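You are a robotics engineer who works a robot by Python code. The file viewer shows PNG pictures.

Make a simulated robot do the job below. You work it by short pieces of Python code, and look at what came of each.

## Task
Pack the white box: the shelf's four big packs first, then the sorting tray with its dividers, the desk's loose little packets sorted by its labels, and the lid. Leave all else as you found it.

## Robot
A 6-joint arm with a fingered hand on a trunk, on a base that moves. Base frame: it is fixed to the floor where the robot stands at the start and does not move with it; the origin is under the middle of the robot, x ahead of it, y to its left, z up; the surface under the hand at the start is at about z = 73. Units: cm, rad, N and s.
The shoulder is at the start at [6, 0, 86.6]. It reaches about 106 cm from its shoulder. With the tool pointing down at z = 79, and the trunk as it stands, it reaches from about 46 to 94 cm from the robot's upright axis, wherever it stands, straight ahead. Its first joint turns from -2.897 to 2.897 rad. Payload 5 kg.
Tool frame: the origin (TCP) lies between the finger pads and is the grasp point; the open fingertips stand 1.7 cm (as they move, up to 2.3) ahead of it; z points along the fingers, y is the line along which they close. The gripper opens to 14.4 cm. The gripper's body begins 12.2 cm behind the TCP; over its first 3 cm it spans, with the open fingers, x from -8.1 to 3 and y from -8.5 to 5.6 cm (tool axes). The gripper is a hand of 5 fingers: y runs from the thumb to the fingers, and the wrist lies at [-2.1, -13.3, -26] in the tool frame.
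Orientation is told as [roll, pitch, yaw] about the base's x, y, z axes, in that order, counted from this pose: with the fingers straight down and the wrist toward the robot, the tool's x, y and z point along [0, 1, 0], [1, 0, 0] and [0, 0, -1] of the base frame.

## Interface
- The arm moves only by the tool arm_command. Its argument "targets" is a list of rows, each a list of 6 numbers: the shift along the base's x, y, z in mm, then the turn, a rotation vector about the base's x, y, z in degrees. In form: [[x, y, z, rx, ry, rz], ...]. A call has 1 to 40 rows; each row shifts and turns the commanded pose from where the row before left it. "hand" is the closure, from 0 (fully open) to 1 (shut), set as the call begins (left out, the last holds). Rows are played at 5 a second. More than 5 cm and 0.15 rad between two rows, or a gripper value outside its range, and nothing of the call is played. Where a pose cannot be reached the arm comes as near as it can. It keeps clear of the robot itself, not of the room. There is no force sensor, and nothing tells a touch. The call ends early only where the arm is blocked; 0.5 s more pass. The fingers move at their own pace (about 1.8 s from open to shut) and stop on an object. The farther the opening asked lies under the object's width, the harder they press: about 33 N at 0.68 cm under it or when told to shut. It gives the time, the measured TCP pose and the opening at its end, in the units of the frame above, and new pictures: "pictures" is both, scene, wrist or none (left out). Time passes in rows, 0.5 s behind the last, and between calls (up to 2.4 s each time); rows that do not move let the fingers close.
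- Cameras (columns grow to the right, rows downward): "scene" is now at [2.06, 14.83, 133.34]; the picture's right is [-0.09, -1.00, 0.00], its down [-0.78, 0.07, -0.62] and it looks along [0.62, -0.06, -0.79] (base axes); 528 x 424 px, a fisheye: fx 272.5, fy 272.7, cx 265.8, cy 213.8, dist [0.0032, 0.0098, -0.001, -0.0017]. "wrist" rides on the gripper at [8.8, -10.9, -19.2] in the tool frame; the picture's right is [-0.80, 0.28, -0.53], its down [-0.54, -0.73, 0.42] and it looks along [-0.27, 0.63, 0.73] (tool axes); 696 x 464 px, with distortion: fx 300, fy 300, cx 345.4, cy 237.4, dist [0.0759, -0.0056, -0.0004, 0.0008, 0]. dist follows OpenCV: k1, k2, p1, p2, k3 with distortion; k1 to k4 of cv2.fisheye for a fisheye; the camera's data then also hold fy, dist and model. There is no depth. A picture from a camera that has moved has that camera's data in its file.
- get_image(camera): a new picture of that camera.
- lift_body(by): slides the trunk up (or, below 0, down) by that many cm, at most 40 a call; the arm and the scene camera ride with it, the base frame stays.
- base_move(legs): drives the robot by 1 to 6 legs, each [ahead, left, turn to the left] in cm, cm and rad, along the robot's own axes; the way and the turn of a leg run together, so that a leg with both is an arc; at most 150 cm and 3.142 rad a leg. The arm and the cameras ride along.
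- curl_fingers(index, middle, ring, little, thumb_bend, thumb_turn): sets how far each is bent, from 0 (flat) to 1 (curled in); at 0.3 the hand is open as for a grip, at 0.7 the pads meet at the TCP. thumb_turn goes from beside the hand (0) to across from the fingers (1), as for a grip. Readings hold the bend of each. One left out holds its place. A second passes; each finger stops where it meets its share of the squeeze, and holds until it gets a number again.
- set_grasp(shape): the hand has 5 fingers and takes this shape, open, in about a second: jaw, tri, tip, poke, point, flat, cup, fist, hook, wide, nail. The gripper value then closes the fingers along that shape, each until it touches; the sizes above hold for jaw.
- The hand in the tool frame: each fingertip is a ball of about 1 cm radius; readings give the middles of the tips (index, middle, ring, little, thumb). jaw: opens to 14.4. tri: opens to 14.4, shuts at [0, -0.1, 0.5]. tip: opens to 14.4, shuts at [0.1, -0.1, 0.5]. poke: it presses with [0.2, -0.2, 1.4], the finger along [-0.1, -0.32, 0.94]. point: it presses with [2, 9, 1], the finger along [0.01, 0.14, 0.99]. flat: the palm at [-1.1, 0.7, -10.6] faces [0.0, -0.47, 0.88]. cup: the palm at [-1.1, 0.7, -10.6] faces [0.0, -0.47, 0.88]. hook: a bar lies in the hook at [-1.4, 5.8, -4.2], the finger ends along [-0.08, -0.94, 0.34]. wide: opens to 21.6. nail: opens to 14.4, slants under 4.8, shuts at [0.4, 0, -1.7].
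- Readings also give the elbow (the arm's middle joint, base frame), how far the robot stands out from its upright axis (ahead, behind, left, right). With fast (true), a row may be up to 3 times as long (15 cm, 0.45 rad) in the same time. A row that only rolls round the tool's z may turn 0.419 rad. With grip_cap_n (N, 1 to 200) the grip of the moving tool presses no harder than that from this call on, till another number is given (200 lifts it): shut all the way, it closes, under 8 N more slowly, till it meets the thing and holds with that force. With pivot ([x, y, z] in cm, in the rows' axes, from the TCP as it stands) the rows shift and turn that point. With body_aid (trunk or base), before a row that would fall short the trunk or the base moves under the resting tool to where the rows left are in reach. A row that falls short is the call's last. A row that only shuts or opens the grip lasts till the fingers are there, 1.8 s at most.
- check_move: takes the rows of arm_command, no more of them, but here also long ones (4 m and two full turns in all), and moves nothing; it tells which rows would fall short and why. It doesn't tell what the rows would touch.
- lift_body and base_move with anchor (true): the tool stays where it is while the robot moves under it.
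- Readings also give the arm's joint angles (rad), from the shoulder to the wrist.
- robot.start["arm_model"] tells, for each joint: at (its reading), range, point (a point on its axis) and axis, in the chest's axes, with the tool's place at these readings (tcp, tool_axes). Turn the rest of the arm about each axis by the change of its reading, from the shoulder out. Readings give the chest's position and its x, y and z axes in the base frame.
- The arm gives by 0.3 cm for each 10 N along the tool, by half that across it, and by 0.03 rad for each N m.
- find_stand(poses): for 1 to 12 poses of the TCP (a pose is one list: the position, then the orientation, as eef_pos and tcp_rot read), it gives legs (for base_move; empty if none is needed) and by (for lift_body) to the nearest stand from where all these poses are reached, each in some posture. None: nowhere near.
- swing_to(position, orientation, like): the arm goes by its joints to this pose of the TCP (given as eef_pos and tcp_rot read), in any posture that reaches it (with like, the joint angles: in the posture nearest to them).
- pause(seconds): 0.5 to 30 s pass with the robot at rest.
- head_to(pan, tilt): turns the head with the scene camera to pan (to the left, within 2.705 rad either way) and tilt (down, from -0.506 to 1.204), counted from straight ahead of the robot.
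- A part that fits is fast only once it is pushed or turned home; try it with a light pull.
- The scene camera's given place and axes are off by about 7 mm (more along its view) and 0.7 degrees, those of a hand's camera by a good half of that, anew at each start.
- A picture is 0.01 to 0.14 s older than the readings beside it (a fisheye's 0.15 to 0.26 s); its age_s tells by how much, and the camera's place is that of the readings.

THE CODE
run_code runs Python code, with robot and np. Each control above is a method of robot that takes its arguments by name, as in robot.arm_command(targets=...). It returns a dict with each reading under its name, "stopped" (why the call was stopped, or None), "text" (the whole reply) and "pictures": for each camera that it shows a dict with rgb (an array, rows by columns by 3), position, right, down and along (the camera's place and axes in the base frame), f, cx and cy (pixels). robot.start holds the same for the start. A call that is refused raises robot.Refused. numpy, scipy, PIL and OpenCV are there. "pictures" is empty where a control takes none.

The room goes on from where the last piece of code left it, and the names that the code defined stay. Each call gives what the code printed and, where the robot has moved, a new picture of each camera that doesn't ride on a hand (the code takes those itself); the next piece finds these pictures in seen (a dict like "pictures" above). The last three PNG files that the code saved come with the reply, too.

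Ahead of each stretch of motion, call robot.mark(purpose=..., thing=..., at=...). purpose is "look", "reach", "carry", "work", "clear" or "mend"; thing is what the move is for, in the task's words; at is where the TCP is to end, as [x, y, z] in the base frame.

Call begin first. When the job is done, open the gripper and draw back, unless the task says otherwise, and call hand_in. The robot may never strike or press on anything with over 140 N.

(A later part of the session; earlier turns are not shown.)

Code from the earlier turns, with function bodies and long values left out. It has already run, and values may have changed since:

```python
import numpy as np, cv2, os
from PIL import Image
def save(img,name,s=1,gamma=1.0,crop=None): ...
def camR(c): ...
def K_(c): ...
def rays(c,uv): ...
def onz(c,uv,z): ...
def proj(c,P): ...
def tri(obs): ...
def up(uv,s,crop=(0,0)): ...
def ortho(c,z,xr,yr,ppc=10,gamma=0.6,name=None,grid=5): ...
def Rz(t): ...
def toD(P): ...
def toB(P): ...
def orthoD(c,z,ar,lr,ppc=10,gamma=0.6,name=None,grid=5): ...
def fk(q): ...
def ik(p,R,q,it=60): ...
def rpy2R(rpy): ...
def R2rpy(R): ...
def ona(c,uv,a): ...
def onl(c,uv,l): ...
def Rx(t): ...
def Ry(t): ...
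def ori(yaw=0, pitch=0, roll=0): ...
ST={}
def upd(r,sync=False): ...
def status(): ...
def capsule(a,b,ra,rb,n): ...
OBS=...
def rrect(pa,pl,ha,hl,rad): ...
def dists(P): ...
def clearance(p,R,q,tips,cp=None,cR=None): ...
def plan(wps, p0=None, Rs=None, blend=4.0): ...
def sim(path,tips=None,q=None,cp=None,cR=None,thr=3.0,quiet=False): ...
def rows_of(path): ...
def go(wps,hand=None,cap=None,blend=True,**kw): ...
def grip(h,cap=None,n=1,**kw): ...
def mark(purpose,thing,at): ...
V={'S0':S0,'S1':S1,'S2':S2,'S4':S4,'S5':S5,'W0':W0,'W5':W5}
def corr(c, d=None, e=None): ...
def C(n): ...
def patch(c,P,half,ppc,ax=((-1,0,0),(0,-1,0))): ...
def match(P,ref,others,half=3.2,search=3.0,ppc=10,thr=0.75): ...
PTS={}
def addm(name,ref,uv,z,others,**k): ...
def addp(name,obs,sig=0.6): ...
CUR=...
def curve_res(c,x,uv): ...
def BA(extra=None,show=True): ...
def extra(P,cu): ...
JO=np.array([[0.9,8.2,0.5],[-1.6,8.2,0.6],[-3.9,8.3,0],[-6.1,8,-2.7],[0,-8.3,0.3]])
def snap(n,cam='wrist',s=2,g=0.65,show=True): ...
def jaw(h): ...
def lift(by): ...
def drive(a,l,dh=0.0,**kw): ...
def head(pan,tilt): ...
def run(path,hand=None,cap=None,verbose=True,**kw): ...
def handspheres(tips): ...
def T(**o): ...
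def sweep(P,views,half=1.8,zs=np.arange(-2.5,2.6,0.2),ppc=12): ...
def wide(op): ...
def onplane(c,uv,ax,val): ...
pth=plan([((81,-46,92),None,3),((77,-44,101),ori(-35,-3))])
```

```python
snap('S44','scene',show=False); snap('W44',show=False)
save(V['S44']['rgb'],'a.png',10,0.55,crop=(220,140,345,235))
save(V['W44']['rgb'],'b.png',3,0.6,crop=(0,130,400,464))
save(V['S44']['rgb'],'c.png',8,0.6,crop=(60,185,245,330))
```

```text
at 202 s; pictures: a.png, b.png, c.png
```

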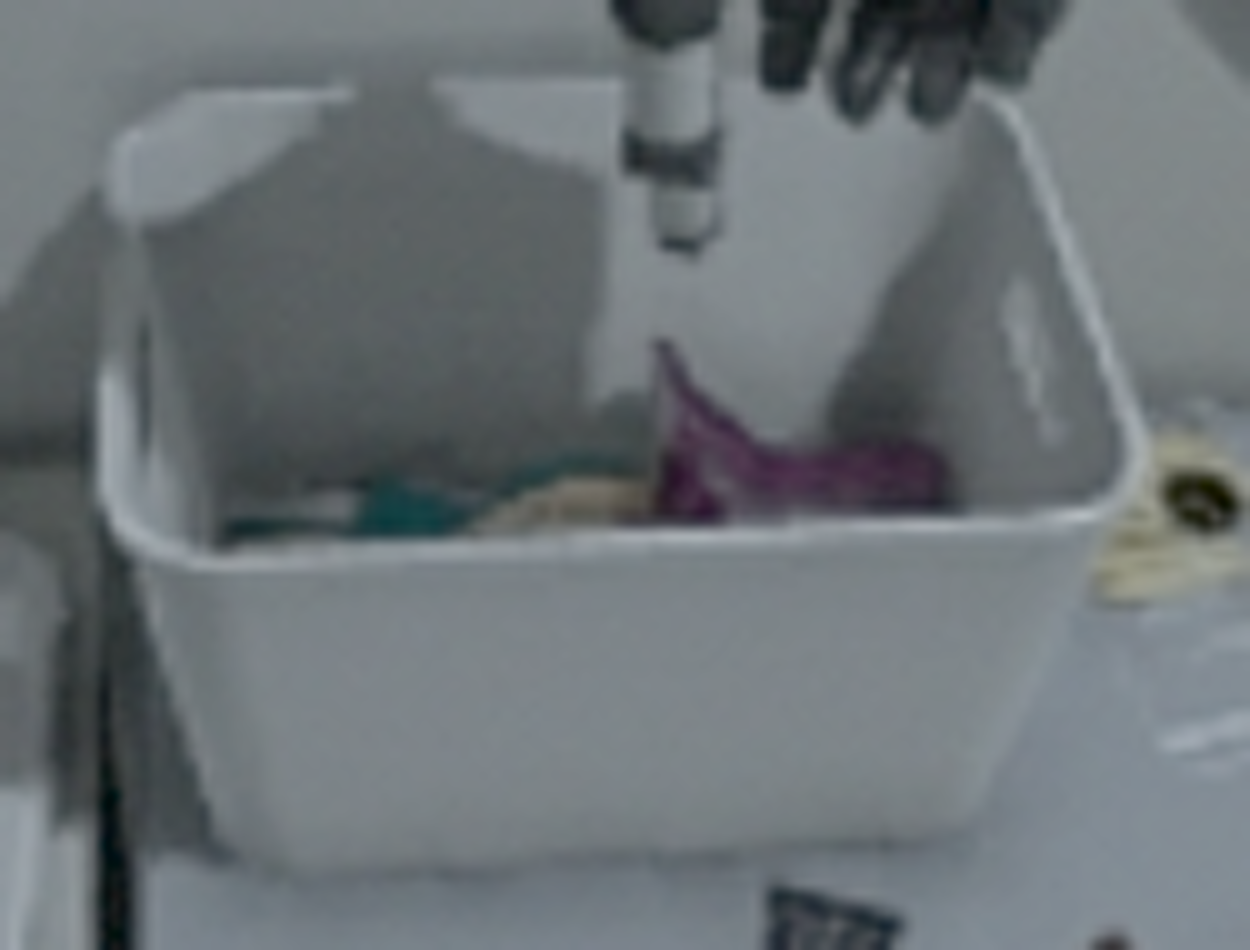

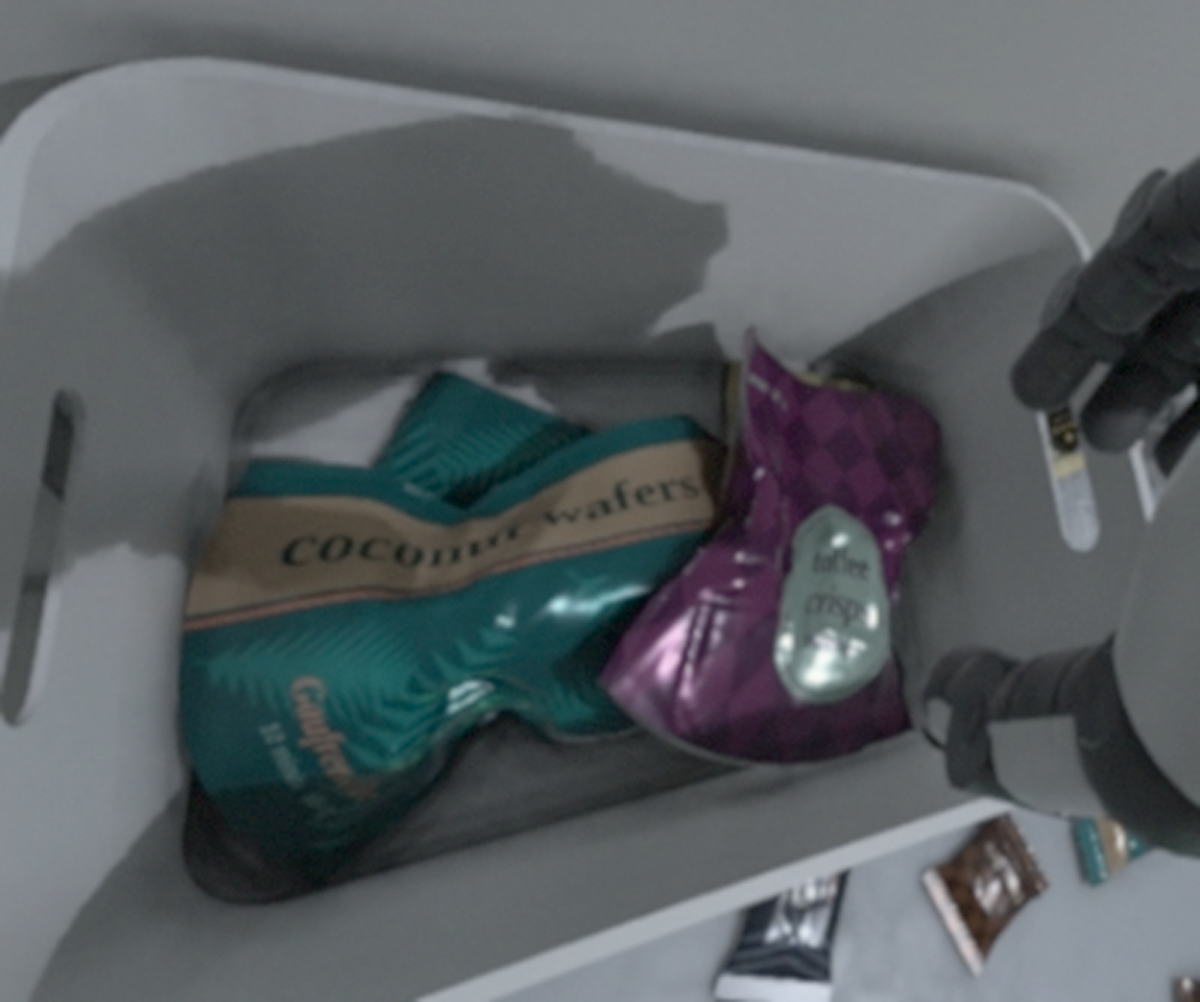

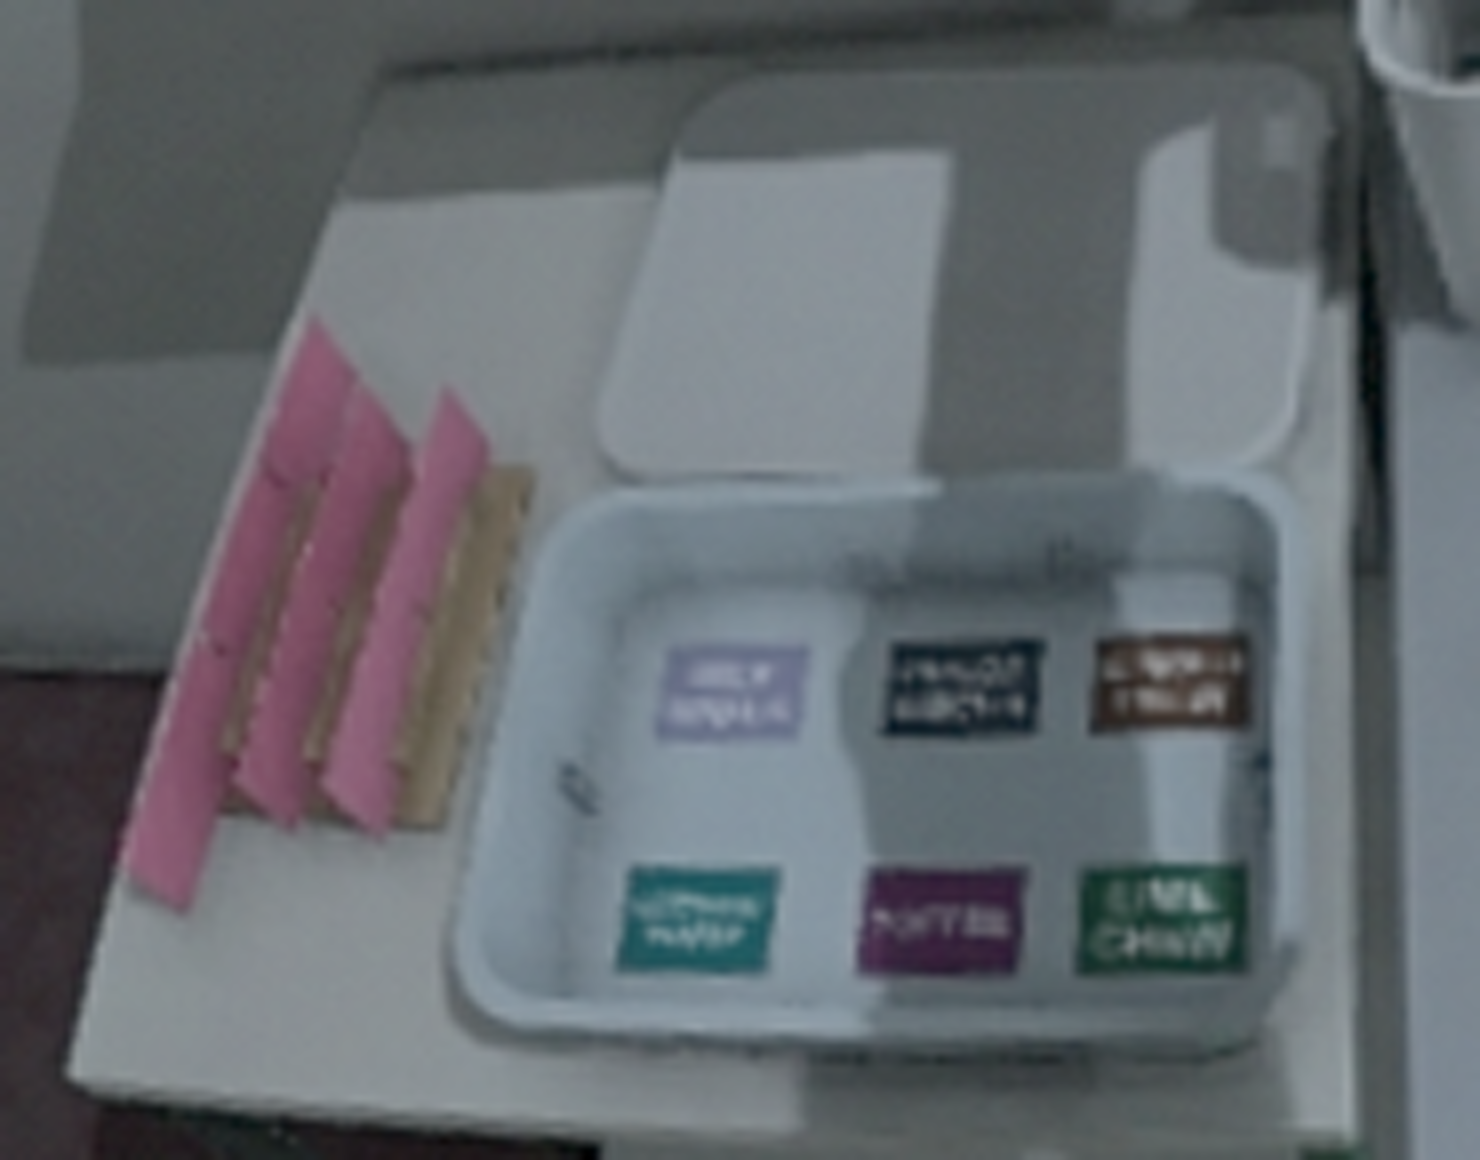

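```python
print('purple tip',T(S44=up((662,342),10,(220,140)),W44=up((752,327),3,(0,130))))
print('teal corner',T(S44=up((600,458),10,(220,140)),W44=up((685,418),3,(0,130))))
# extend matches to newer views
for k in ['Llime','Lginger','Lcocoa','Ltoffee','Lmilk','Lcoconut']:
    o,sc=match(PTS[k]['P'],'S0',['S9','S24','S44'],thr=0.8,search=1.5); PTS[k]['obs'].update({n:u for n,u in o.items() if n!='S0'}); print(k,sc)
for k in ['g1','c1','c2','t1','t2','b3','c3','c4','b2','p2']:
    ref='S0'
    o,sc=match(PTS[k]['P'],ref,['S9','S13','S28','S44'],thr=0.8,search=1.5); PTS[k]['obs'].update({n:u for n,u in o.items() if n!=ref}); print(k,sc)
cr=(60,185)
addp('dLfar',{'S44':up((314,316),8,cr),'S0':up((433,526),3),'S4':up((395,841),3),'S9':up((277,695),3)})
addp('dLnear',{'S44':up((127,872),8,cr),'S0':up((449,758),3),'S9':up((216,907),3)},1.0)
addp('dLnearB',{'S44':up((187,912),8,cr),'S0':up((467,781),3),'S4':up((430,1104),3),'S9':up((240,921),3)})
addp('d2far',{'S44':up((447,386),8,cr),'S0':up((518,529),3),'S4':up((480,850),3),'S9':up((330,718),3)})
addp('d2nearB',{'S44':up((383,840),8,cr),'S0':up((555,711),3),'S4':up((520,1040),3),'S9':up((312,890),3)})
addp('d1nearB',{'S44':up((296,832),8,cr),'S0':up((508,726),3),'S4':up((472,1052),3),'S9':up((278,887),3)})
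addp('d1far',{'S44':up((358,380),8,cr),'S0':up((475,540),3),'S4':up((437,860),3)},1.0)
addp('cartFL',{'S44':up((68,1076),8,cr),'S0':up((433,877),3),'S4':up((392,1198),3),'S9':up((199,985),3)})
CUR['trayrim']=dict(x=np.array([51,-4,0,11.8,16,3.5,80.]),obs={
 'S44':up([(610,488),(900,476),(1240,468),(1298,510),(1306,700),(1302,900),(1250,1010),(900,1032),(520,1030),(455,950),(485,770),(535,560)],8,cr),
 'S0':up([(604,570),(640,530),(770,500),(885,473),(915,485),(960,552),(1000,615),(975,650),(830,700),(700,740),(660,725),(625,650)],3),
 'W0':up([(0,184),(200,265),(400,342),(455,385),(462,420),(420,570),(370,700),(320,775),(230,806),(0,804)],2),
 'S2':up([(135,1135),(160,1092),(250,1000),(335,925),(375,922),(440,962),(497,995),(503,1030),(400,1160),(330,1245)],3)})
def extra2(P,cu):
    return extra(P,cu)+[(P['cartFL'][2]-P['cartFR'][2])/.1]
P,cu=BA(extra2)
for k in P: print(k,P[k])
print(cu)
```

```text
purple tip (array([ 89.86, -44.07,  81.68]), np.float64(0.9))
teal corner (array([ 86.47, -41.49,  79.06]), np.float64(1.6))
Llime {'S9': 0.67, 'S24': 0.81, 'S44': 0.63}
Lginger {'S9': 0.9, 'S24': 0.84, 'S44': 0.84}
Lcocoa {'S9': 0.84, 'S24': 0.78, 'S44': 0.84}
Ltoffee {'S9': 0.94, 'S24': 0.94, 'S44': 0.89}
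Lmilk {'S9': 0.91, 'S24': 0.93, 'S44': 0.91}
Lcoconut {'S9': 0.89, 'S24': 0.91, 'S44': 0.89}
g1 {'S9': 0.92, 'S13': 0.93, 'S28': 0.94, 'S44': 0.98}
c1 {'S9': 0.88, 'S13': 0.87, 'S28': 0.11, 'S44': 0.88}
c2 {'S9': 0.78, 'S13': 0.82, 'S28': 0.83, 'S44': 0.86}
t1 {'S9': 0.9, 'S13': 0.85, 'S28': 0.82, 'S44': 0.9}
t2 {'S9': 0.78, 'S13': 0.96, 'S28': 0.93, 'S44': 0.89}
b3 {'S9': 0.93, 'S13': 0.87, 'S28': 0.88, 'S44': 0.37}
c3 {'S9': 0.9, 'S13': 0.95, 'S28': 0.94, 'S44': 0.93}
c4 {'S9': 0.85, 'S13': 0.94, 'S28': 0.94, 'S44': 0.65}
b2 {'S9': 0.93, 'S13': 0.93, 'S28': 0.94, 'S44': 0.89}
p2 {'S9': 0.87, 'S13': 0.72, 'S28': 0.72, 'S44': 0.85}
S0 rms 0.27 []
   boxrim S0 rms 0.22
   boxbot S0 rms 0.17
   trayrim S0 rms 0.67
S2 rms 0.30 []
   trayrim S2 rms 0.80
S4 rms 0.27 []
   boxrim S4 rms 0.39
S5 rms 0.37 []
   boxrim S5 rms 0.29
   boxbot S5 rms 0.24
W0 rms 0.28 []
   boxrim W0 rms 0.63
   boxbot W0 rms 0.36
   trayrim W0 rms 1.01
W5 rms 0.35 []
W6 rms 0.19 []
S9 rms 0.17 []
S13 rms 0.11 []
S24 rms 0.15 []
S28 rms 0.08 []
S44 rms 0.20 []
   trayrim S44 rms 0.49
cal {'S': array([ 0.19,  0.31,  0.02, -0.4 ,  0.05, -0.22]), 'W': array([ 0.05, -0.12,  0.46, -0.34, -0.24,  0.3 ])}
Llime [ 45.37 -14.42  73.29]
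Lginger [ 55.77 -14.54  73.32]
Lcocoa [56.1  -5.97 73.25]
Ltoffee [45.78 -5.9  73.28]
Lmilk [55.9   4.14 73.28]
Lcoconut [45.96  4.27 73.29]
g1 [ 56.01 -30.38  73.39]
c1 [ 42.65 -33.53  73.41]
c2 [ 66.18 -46.69  73.47]
t1 [ 41.72 -49.79  73.45]
t2 [ 63.28 -65.96  74.25]
b3 [ 67.16 -81.18  73.77]
c3 [ 44.29 -61.06  73.59]
c4 [ 46.2  -69.02  73.55]
b2 [ 53.86 -68.61  73.48]
p2 [ 53.09 -57.33  73.74]
cartFR [ 37.13 -21.37  72.76]
deskFL [ 33.94 -23.25  73.22]
deskFR [  33.2  -142.25   73.23]
shFL [  63.37 -103.91   74.51]
shMR [  63.82 -141.62  103.19]
shTL [  63.73 -102.74  132.66]
shBR [  92.98 -141.26   74.51]
banR [  58.75 -135.46   76.71]
banL [  58.11 -126.91   75.65]
banBR [  77.36 -133.99   76.58]
ban_b [  71.74 -130.18   77.41]
ban_s [  61.65 -131.01   76.59]
shFR [  63.35 -141.24   74.43]
dLfar [73.21 27.31 78.51]
dLnear [44.9  28.67 77.98]
dLnearB [45.31 28.62 73.27]
d2far [68.8  18.49 78.46]
d2nearB [49.19 19.35 73.51]
d1nearB [49.38 23.9  73.46]
d1far [68.72 23.03 78.89]
cartFL [37.61 33.45 72.76]
{'boxrim': array([ 81.27, -40.32,   0.43,  11.8 ,  16.05,   3.56,  91.4 ]), 'boxbot': array([ 81.26, -40.3 ,   0.42,   9.66,  13.81,   3.66,  73.65]), 'trayrim': array([50.87, -4.45, -0.39, 11.98, 16.18,  4.27, 78.55])}
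at 202 s; pictures: none, as the robot has not moved
```

```python
OBS['cart']=((37.2,93),(-21.4,33.5),(70,72.9))
mark('reach','sorting tray',(50.9,-4.1,75.9))
pth=plan([((62,-28,101),ori(-10,0)),((50.9,-4.1,87),ori(0,0))])
sim(pth,JO)
run(pth,hand=0.35)
snap('W45'); snap('S45','scene');
```

```text
rows 14 ikerr 0.00 qend [-1.3   0.27  1.95 -1.08  0.86  1.38] margin [1.56 1.42 0.53 1.78 1.75 1.62] maxdq 0.11 min|q6| 0.86
   close: []
t 205.9 stopped None | cmd [50.9 -4.1 87. ] meas-cmd [ 0.05  0.05 -0.14] fk-cmd [-0.02 -0.05 -0.05] rot err deg [-0.23 -0.06 -0.24]
  open 13.55 wide bend [0.32, 0.31, 0.31, 0.31, 0.32, 0.98] tips [[0.89, 7.95, 0.42], [-1.56, 7.93, 0.53], [-3.91, 8.14, -0.04], [-6.15, 7.87, -2.58], [0.0, -8.08, 0.36]]
  q [-1.3, 0.274, 0.0, 1.943, -1.086, 0.873, 1.379] chest [  6.03 -45.42 101.58] head -0.01
at 206 s; pictures: scene, W45.png, S45.png
```

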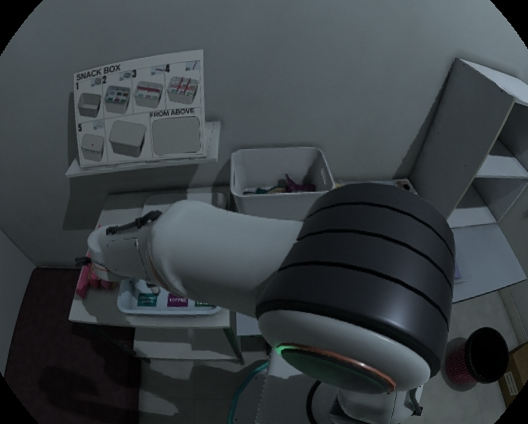

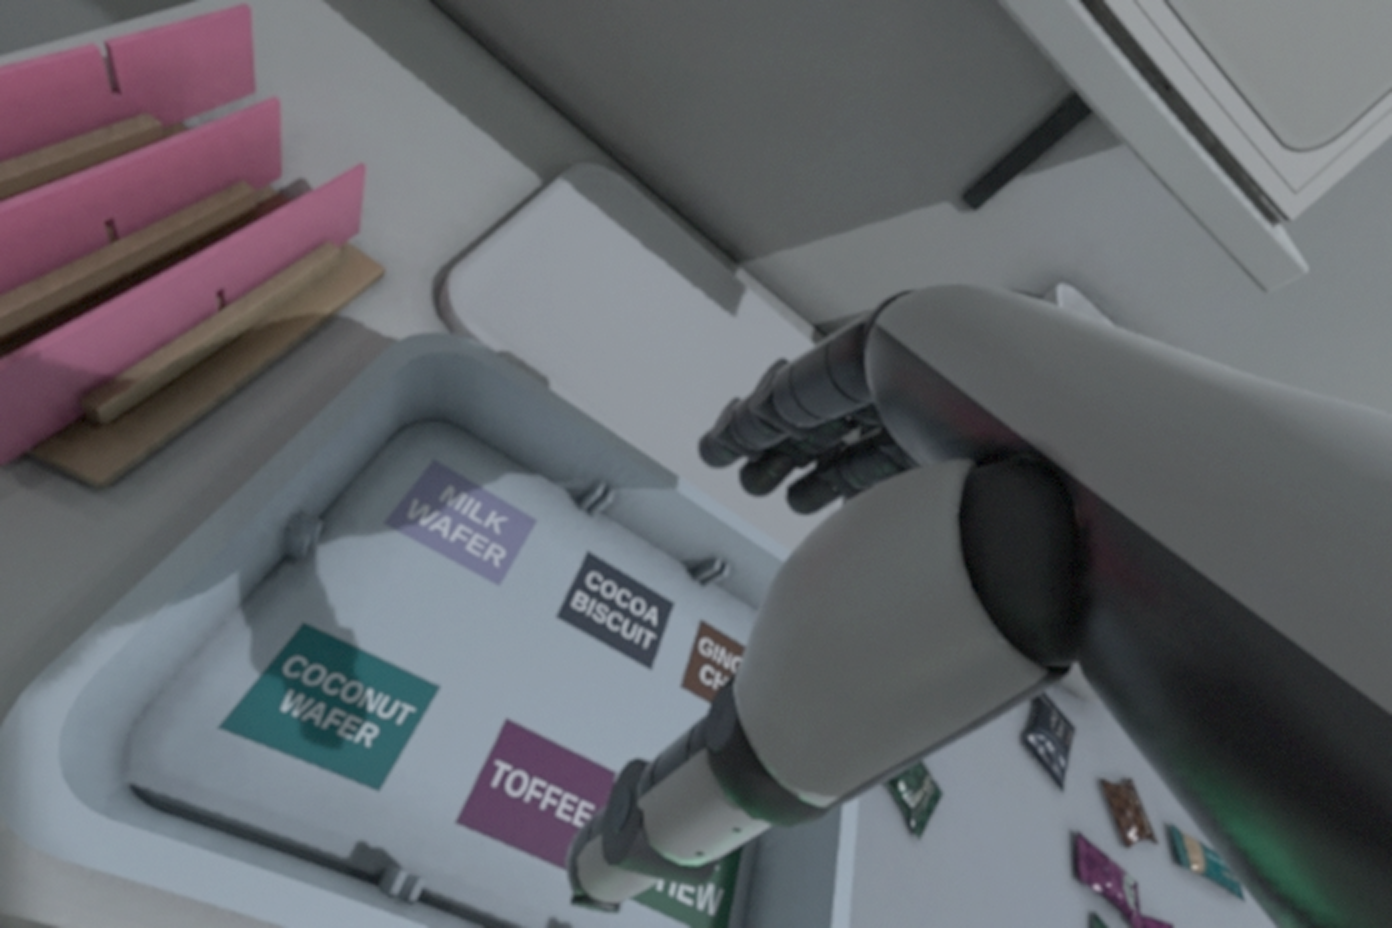

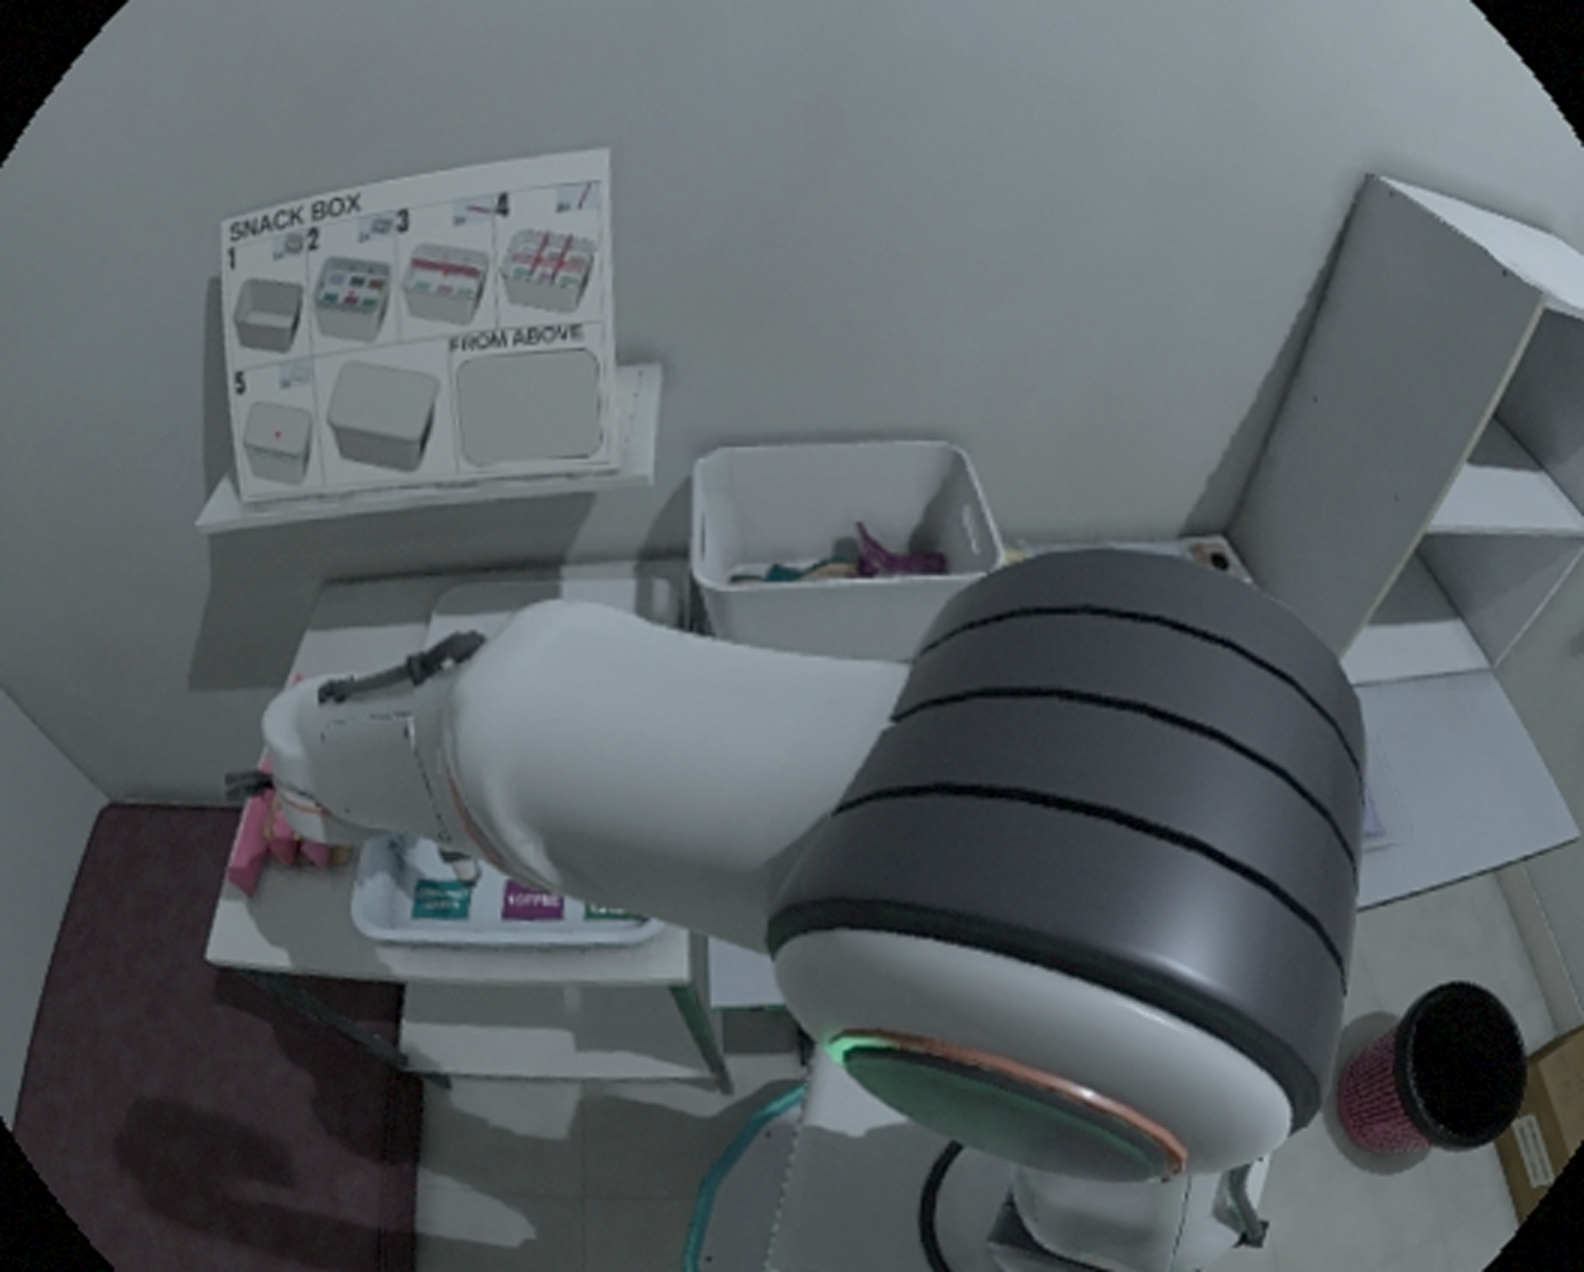

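```python
def avg(n,cam='wrist',k=6):
    ps=[robot.get_image(camera=cam)['pictures'][cam] for _ in range(k)]
    c=dict(ps[-1]); c['rgb']=np.mean([p['rgb'].astype(float) for p in ps],0).round().astype(np.uint8); V[n]=c
    return c
def zoom(n,crop,s,name,g=0.6,step=10,pts=None,stretch=True):
    x0,y0,x1,y1=crop; im=V[n]['rgb'][y0:y1,x0:x1].astype(np.float32)
    im=cv2.resize(im,None,fx=s,fy=s,interpolation=cv2.INTER_CUBIC).clip(0,255)
    im=(im/255)**g
    if stretch:
        lo,hi=np.percentile(im,[0.3,99.7]); im=((im-lo)/(hi-lo)).clip(0,1)
    im=np.ascontiguousarray((im*255).astype(np.uint8))
    if pts is not None:
        for u,v in pts:
            if abs(u)<3000 and abs(v)<3000: cv2.circle(im,(int(round((u-x0+.5)*s-.5)),int(round((v-y0+.5)*s-.5))),2,(255,0,0),-1)
    if name: Image.fromarray(im).save(name)
    return im
avg('W45')
zoom('W45',(100,200,400,464),5,'a.png'); zoom('W0',(0,100,240,410),5,'b.png'); zoom('W45',(0,0,240,260),5,'c.png');
```

```text
at 206 s; pictures: a.png, b.png, c.png
```

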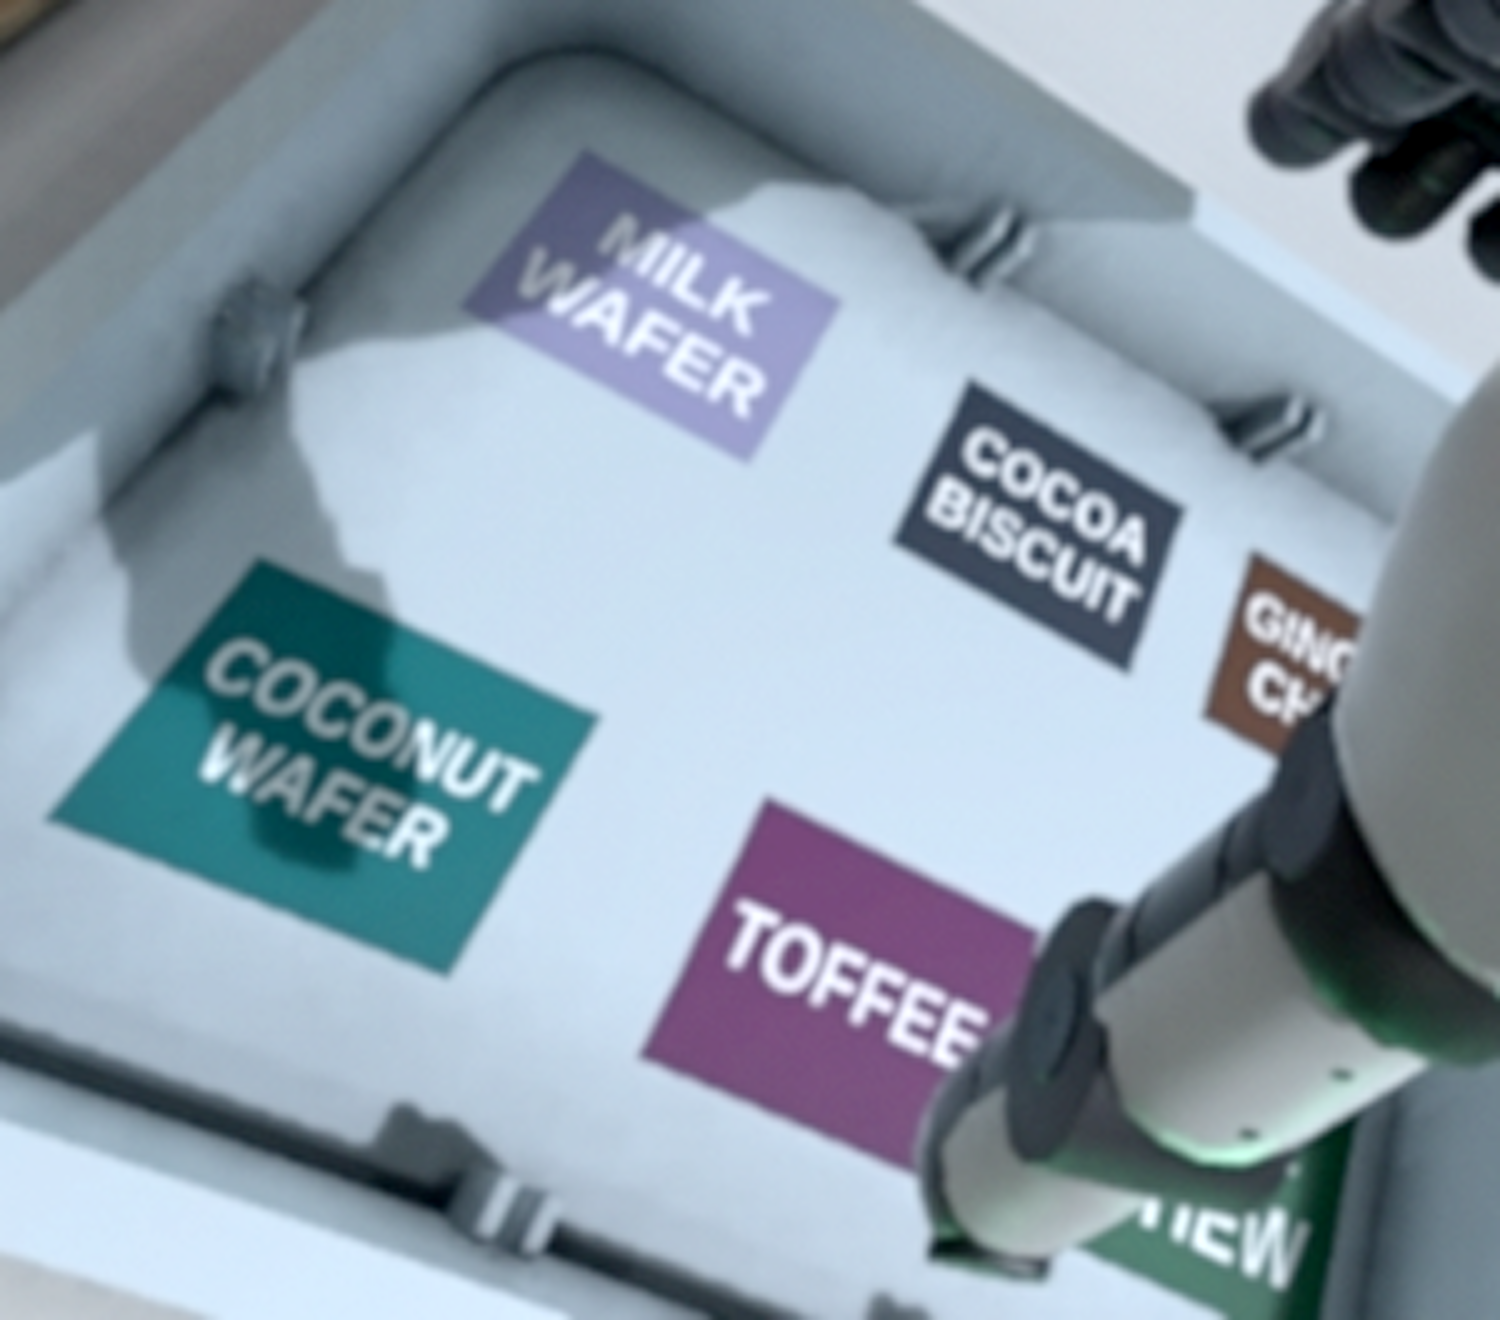

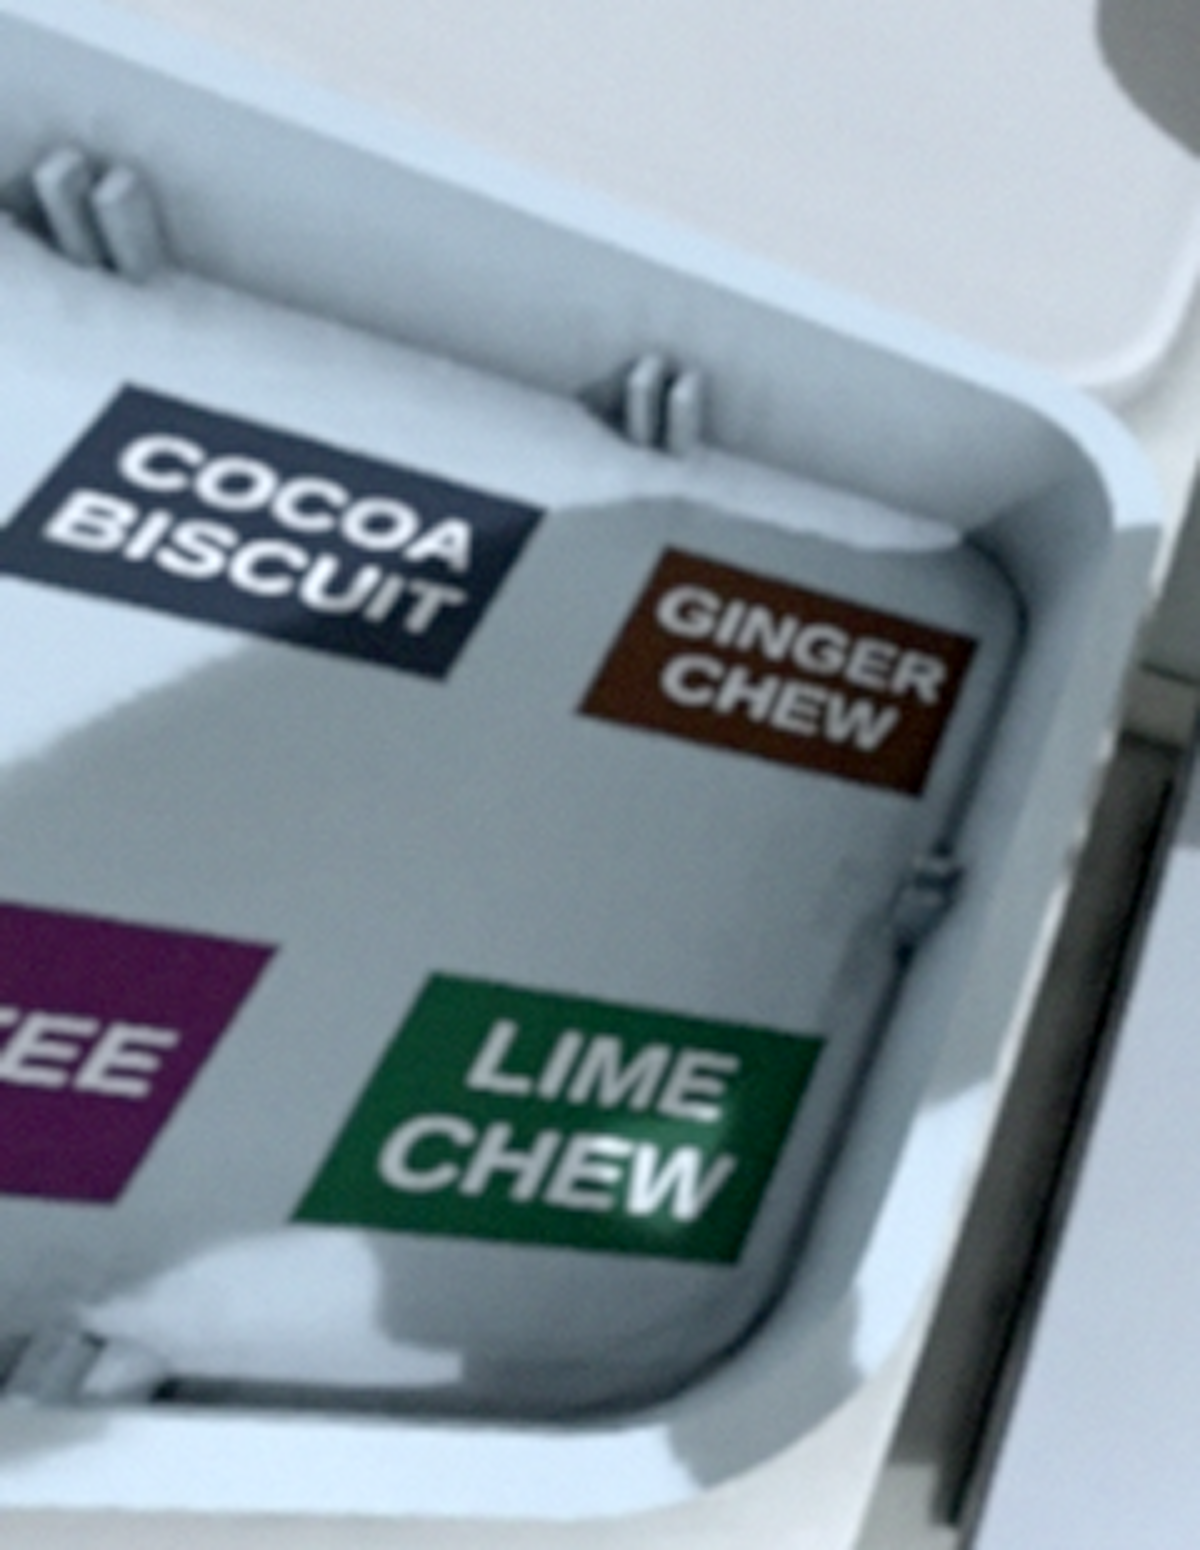

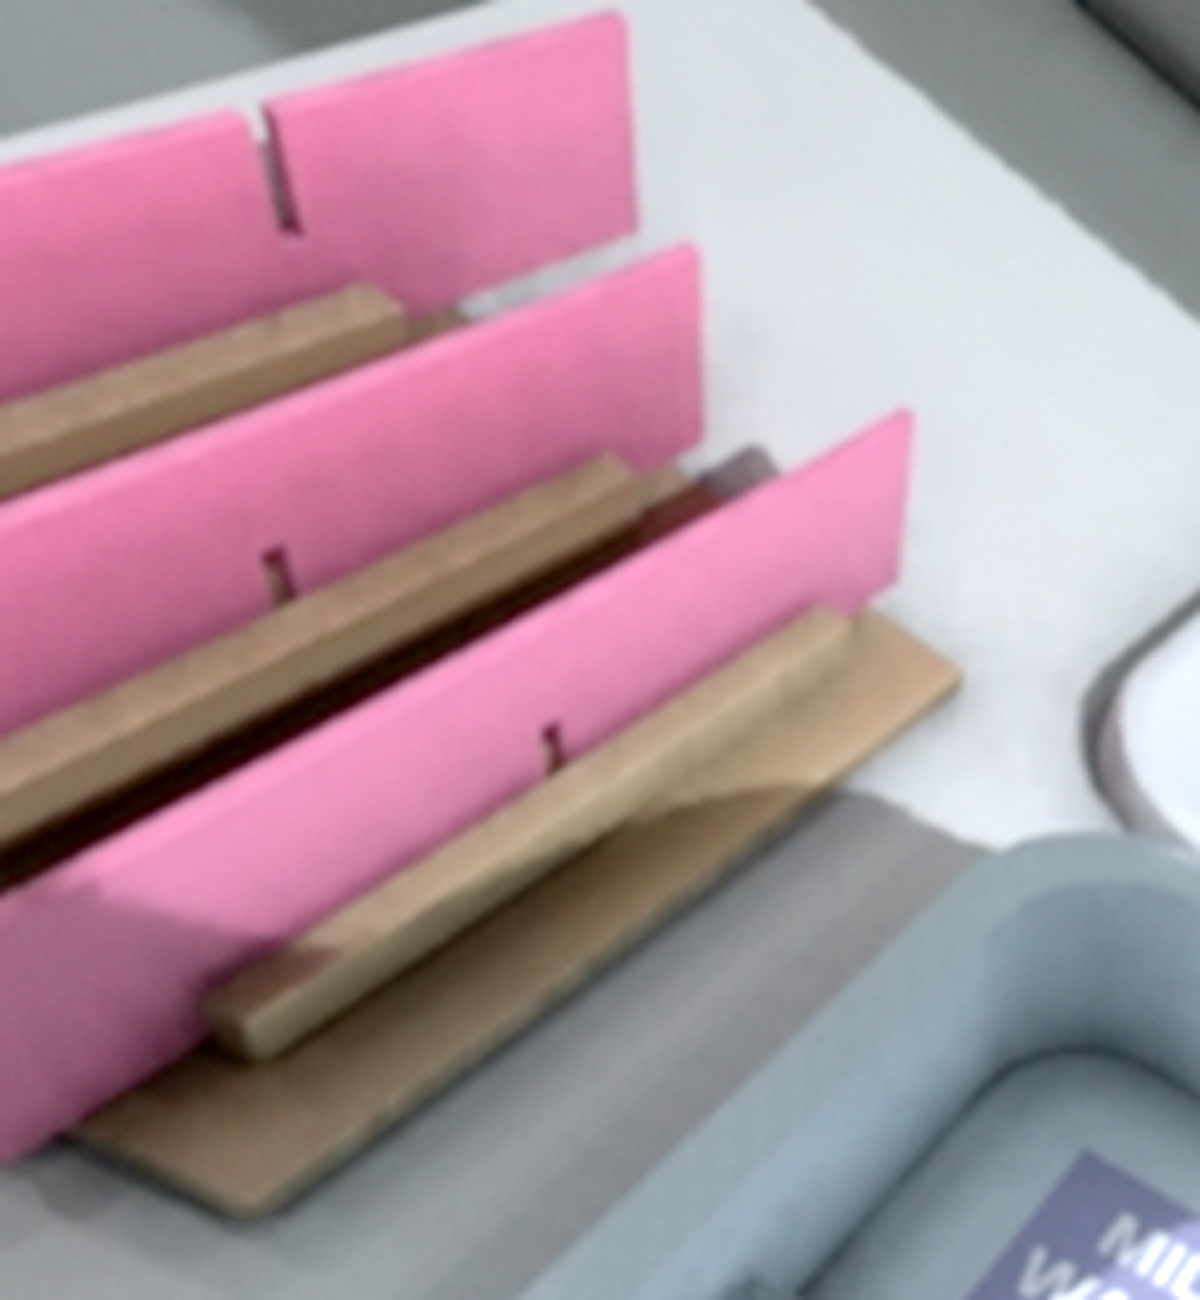

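```python
c45=(100,200); c0=(0,100)
LC={'milk':{'W45':[(586,148),(843,300),(750,464),(461,305)]},
'cocoa':{'W45':[(970,378),(1184,508),(1129,675),(891,543)],'W0':[(125,381),(548,510),(447,685),None]},
'ginger':{'W45':[(1253,552),None,None,(1202,717)],'W0':[(666,547),(980,637),(919,799),(575,715)]},
'coconut':{'W45':[(257,558),(602,716),(448,977),(47,820)]},
'toffee':{'W45':[(766,797),None,None,(640,1057)],'W0':[None,(280,945),(115,1206),None]},
'lime':{'W0':[(432,972),(828,1040),(737,1265),(289,1221)]}}
for k,o in LC.items():
    for i in range(4):
        obs={n:up(v[i],5,c45 if n=='W45' else c0) for n,v in o.items() if v[i] is not None}
        n=list(obs)[0]; PTS['%s%d'%(k,i)]=dict(obs=obs,P=onz(C(n),obs[n],73.28)[0],sig=0.3)
    print(k,np.array([PTS['%s%d'%(k,i)]['P'][:2] for i in range(4)]).ravel())
for k in ['milk','cocoa','coconut']:
    o,sc=match(PTS['L'+k]['P'],'S0',['W45'],thr=0.7,search=1.5); print(k,sc)
    if 'W45' in o: PTS['L'+k]['obs']['W45']=o['W45']
PTS['dLfar']['obs']['W45']=up((622,10),5); PTS['d1far']['obs']['W45']=up((697,241),5); PTS['d2far']['obs']['W45']=up((912,408),5)
addp('rib1',{'W45':up((1003,232),5,c45),'W0':up((85,190),5,c0)},1.0)
addp('rib2',{'W45':up((1298,415),5,c45),'W0':up((668,383),5,c0)},1.0)
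o,sc=match(PTS['g1']['P'],'S0',['W44'],thr=0.8,search=1.5); print(sc)
CUR['trayrim']['obs']['W45']=up([(0,725),(60,662),(200,528),(330,400),(420,335),(470,345),(580,410),(740,520),(858,820),(850,900),(330,925),(100,868),(15,835)],2)
CUR['trayin']=dict(x=np.array([50.9,-4.45,0,10.7,14.9,3,78.5]),obs={'W45':up([(60,750),(100,665),(240,520),(390,375),(435,354),(480,368),(600,440),(740,540),(838,850),(400,915),(110,822)],2),
  'W0':up([(0,45),(500,215),(960,370),(1060,430),(1112,520),(1040,800),(900,1150),(840,1310),(680,1425),(300,1425),(0,1412)],5,c0)})
CUR['trayfloor']=dict(x=np.array([50.9,-4.45,0,10,14,3,73.3]),obs={'W45':np.r_[up([(130,490),(400,195),(500,80),(580,48),(660,85),(800,175),(1130,365)],5,c45),up([(135,785),(250,845),(500,925),(128,740),(200,650)],2)],
  'W0':up([(300,315),(560,390),(800,470),(980,550),(1020,610),(965,800),(860,1080),(790,1280),(700,1385),(580,1420),(300,1405)],5,c0)})
LK=['milk','cocoa','ginger','coconut','toffee','lime']
def extra3(P,cu):
    e=extra2(P,cu); z=P['Llime'][2]
    e+=[(P['%s%d'%(k,i)][2]-z)/.03 for k in LK for i in range(4)]
    t=cu['trayrim']
    for k in ['trayin','trayfloor']: e+=list((cu[k][:3]-t[:3])/0.05)
    e+=[(cu['trayin'][6]-t[6])/.05,(cu['trayfloor'][6]-z)/.1]
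    return e
P,cu=BA(extra3)
for k in P:
    if k[0] in 'dr' or k[:4] in('cart','desk'): print(k,P[k])
for k in LK: print(k,np.array([P['%s%d'%(k,i)] for i in range(4)]).mean(0),np.array([P['%s%d'%(k,i)][:2] for i in range(4)]).ravel())
print(cu)
```

```text
milk [58.45  7.37 58.41  0.73 53.79  0.72 53.88  7.41]
cocoa [58.33 -2.9  58.26 -9.48 53.71 -9.52 53.73 -2.9 ]
ginger [ 58.19 -11.75  58.24 -17.75  53.64 -17.74  53.68 -11.71]
coconut [48.03  7.46 48.03  0.77 43.4   0.81 43.43  7.45]
toffee [47.97 -2.85 47.95 -8.96 43.34 -8.95 43.37 -2.85]
lime [ 47.9  -11.14  47.84 -17.77  43.31 -17.73  43.35 -11.1 ]
milk {'W45': 0.71}
cocoa {'W45': 0.86}
coconut {'W45': 0.76}
{'W44': 0.0}
S0 rms 0.31 []
   boxrim S0 rms 0.23
   boxbot S0 rms 0.20
   trayrim S0 rms 1.09
S2 rms 0.32 []
   trayrim S2 rms 0.89
S4 rms 0.23 []
   boxrim S4 rms 0.46
S5 rms 0.37 []
   boxrim S5 rms 0.35
   boxbot S5 rms 0.24
W0 rms 0.24 []
   boxrim W0 rms 0.76
   boxbot W0 rms 0.34
   trayrim W0 rms 1.15
   trayin W0 rms 1.73
   trayfloor W0 rms 1.02
W5 rms 0.36 []
W6 rms 0.19 []
S9 rms 0.31 [('d2far', [-1.3, -0.1])]
S13 rms 0.11 []
S24 rms 0.17 []
S28 rms 0.08 []
S44 rms 0.26 []
   trayrim S44 rms 0.40
W45 rms 0.20 []
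   trayrim W45 rms 2.20
   trayin W45 rms 1.11
   trayfloor W45 rms 1.45
cal {'S': array([ 0.19,  0.07, -0.02, -0.53,  0.02, -0.21]), 'W': array([-0.16, -0.08,  0.51, -0.22, -0.1 ,  0.35])}
cartFR [ 37.22 -21.33  72.88]
deskFL [ 34.04 -23.32  73.2 ]
deskFR [  33.26 -142.15   73.2 ]
dLfar [72.6  27.16 79.42]
dLnear [44.8  28.63 78.34]
dLnearB [45.21 28.59 73.64]
d2far [68.32 18.55 79.22]
d2nearB [49.09 19.35 73.84]
d1nearB [49.28 23.88 73.8 ]
d1far [68.49 23.   79.32]
cartFL [37.64 33.52 72.89]
rib1 [60.79 -1.27 75.67]
rib2 [ 60.83 -10.31  75.78]
milk [55.98  4.29 73.55] [58.28  7.56 58.23  1.   53.66  1.   53.75  7.6 ]
cocoa [55.86 -5.84 73.55] [58.17 -2.55 58.09 -9.11 53.58 -9.14 53.6  -2.58]
ginger [ 55.81 -14.5   73.55] [ 58.01 -11.28  58.11 -17.73  53.56 -17.72  53.55 -11.25]
coconut [45.69  4.36 73.55] [47.98  7.65 47.97  1.05 43.4   1.09 43.43  7.64]
toffee [45.64 -5.78 73.55] [47.91 -2.52 47.93 -9.04 43.37 -9.03 43.36 -2.51]
lime [ 45.6  -14.45  73.55] [ 47.88 -11.19  47.82 -17.75  43.34 -17.7   43.38 -11.15]
{'boxrim': array([ 81.21, -40.23,   0.48,  11.76,  16.04,   3.44,  91.45]), 'boxbot': array([ 81.2 , -40.22,   0.47,   9.59,  13.77,   3.63,  73.69]), 'trayrim': array([50.74, -4.34, -0.2 , 11.73, 16.19,  3.69, 78.93]), 'trayin': array([50.69, -4.34, -0.19, 10.66, 15.3 ,  3.3 , 78.9 ]), 'trayfloor': array([50.75, -4.35, -0.18, 10.11, 14.28,  2.64, 73.55])}
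at 206 s; pictures: none, as the robot has not moved
```

```python
pth=plan([((50.73,-3.9,76.35),ori(-0.2,0),2.5)]); sim(pth,JO)
run(pth,hand=0.28)
grip(0.10,cap=30,n=3)
print(ST['pc']+ST['tips']@ST['Rc'].T)
avg('W46',k=3); save(V['W46']['rgb'],'a.png',2,0.65)
```

```text
rows 7 ikerr 0.00 qend [-1.3   0.46  1.99 -1.28  0.71  1.73] margin [1.56 1.6  0.58 1.59 1.99 1.27] maxdq 0.07 min|q6| 0.71
   close: [((1.8, 6), ('cart', 'tip1')), ((1.9, 6), ('cart', 'tip0')), ((2.1, 6), ('cart', 'tip4')), ((2.4, 6), ('cart', 'tip2'))]
t 207.6 stopped None | cmd [50.73 -3.9  76.35] meas-cmd [ 0.12  0.08 -0.06] fk-cmd [0.09 0.02 0.  ] rot err deg [-0.12 -0.23  0.01]
  open 15.68 wide bend [0.29, 0.28, 0.28, 0.25, 0.37, 0.97] tips [[0.95, 8.77, 0.07], [-1.54, 8.85, 0.29], [-3.87, 8.89, -0.37], [-6.18, 8.52, -3.04], [0.02, -8.86, -0.05]]
  q [-1.302, 0.463, 0.0, 1.986, -1.279, 0.714, 1.737] chest [  6.04 -45.39 101.58] head -0.01
t 209.3 stopped None | cmd [50.73 -3.9  76.35] meas-cmd [0.14 0.19 0.39] fk-cmd [0.31 0.01 0.55] rot err deg [ 0.1  -1.83 -0.27]
  open 16.72 wide bend [0.23, 0.22, 0.19, 0.08, 0.09, 0.94] tips [[0.8, 10.11, -1.13], [-1.58, 10.18, -1.39], [-3.89, 10.6, -1.63], [-6.14, 10.23, -4.46], [-0.18, -8.7, 0.0]]
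  q [-1.312, 0.457, 0.0, 1.993, -1.328, 0.735, 1.78] chest [  5.99 -45.44 101.59] head -0.01
[[ 60.84  -3.14  77.48]
 [ 60.9   -5.52  77.74]
 [ 61.32  -7.83  77.98]
 [ 60.94 -10.08  80.81]
 [ 42.03  -4.05  76.35]]
at 209 s; pictures: scene, a.png
```

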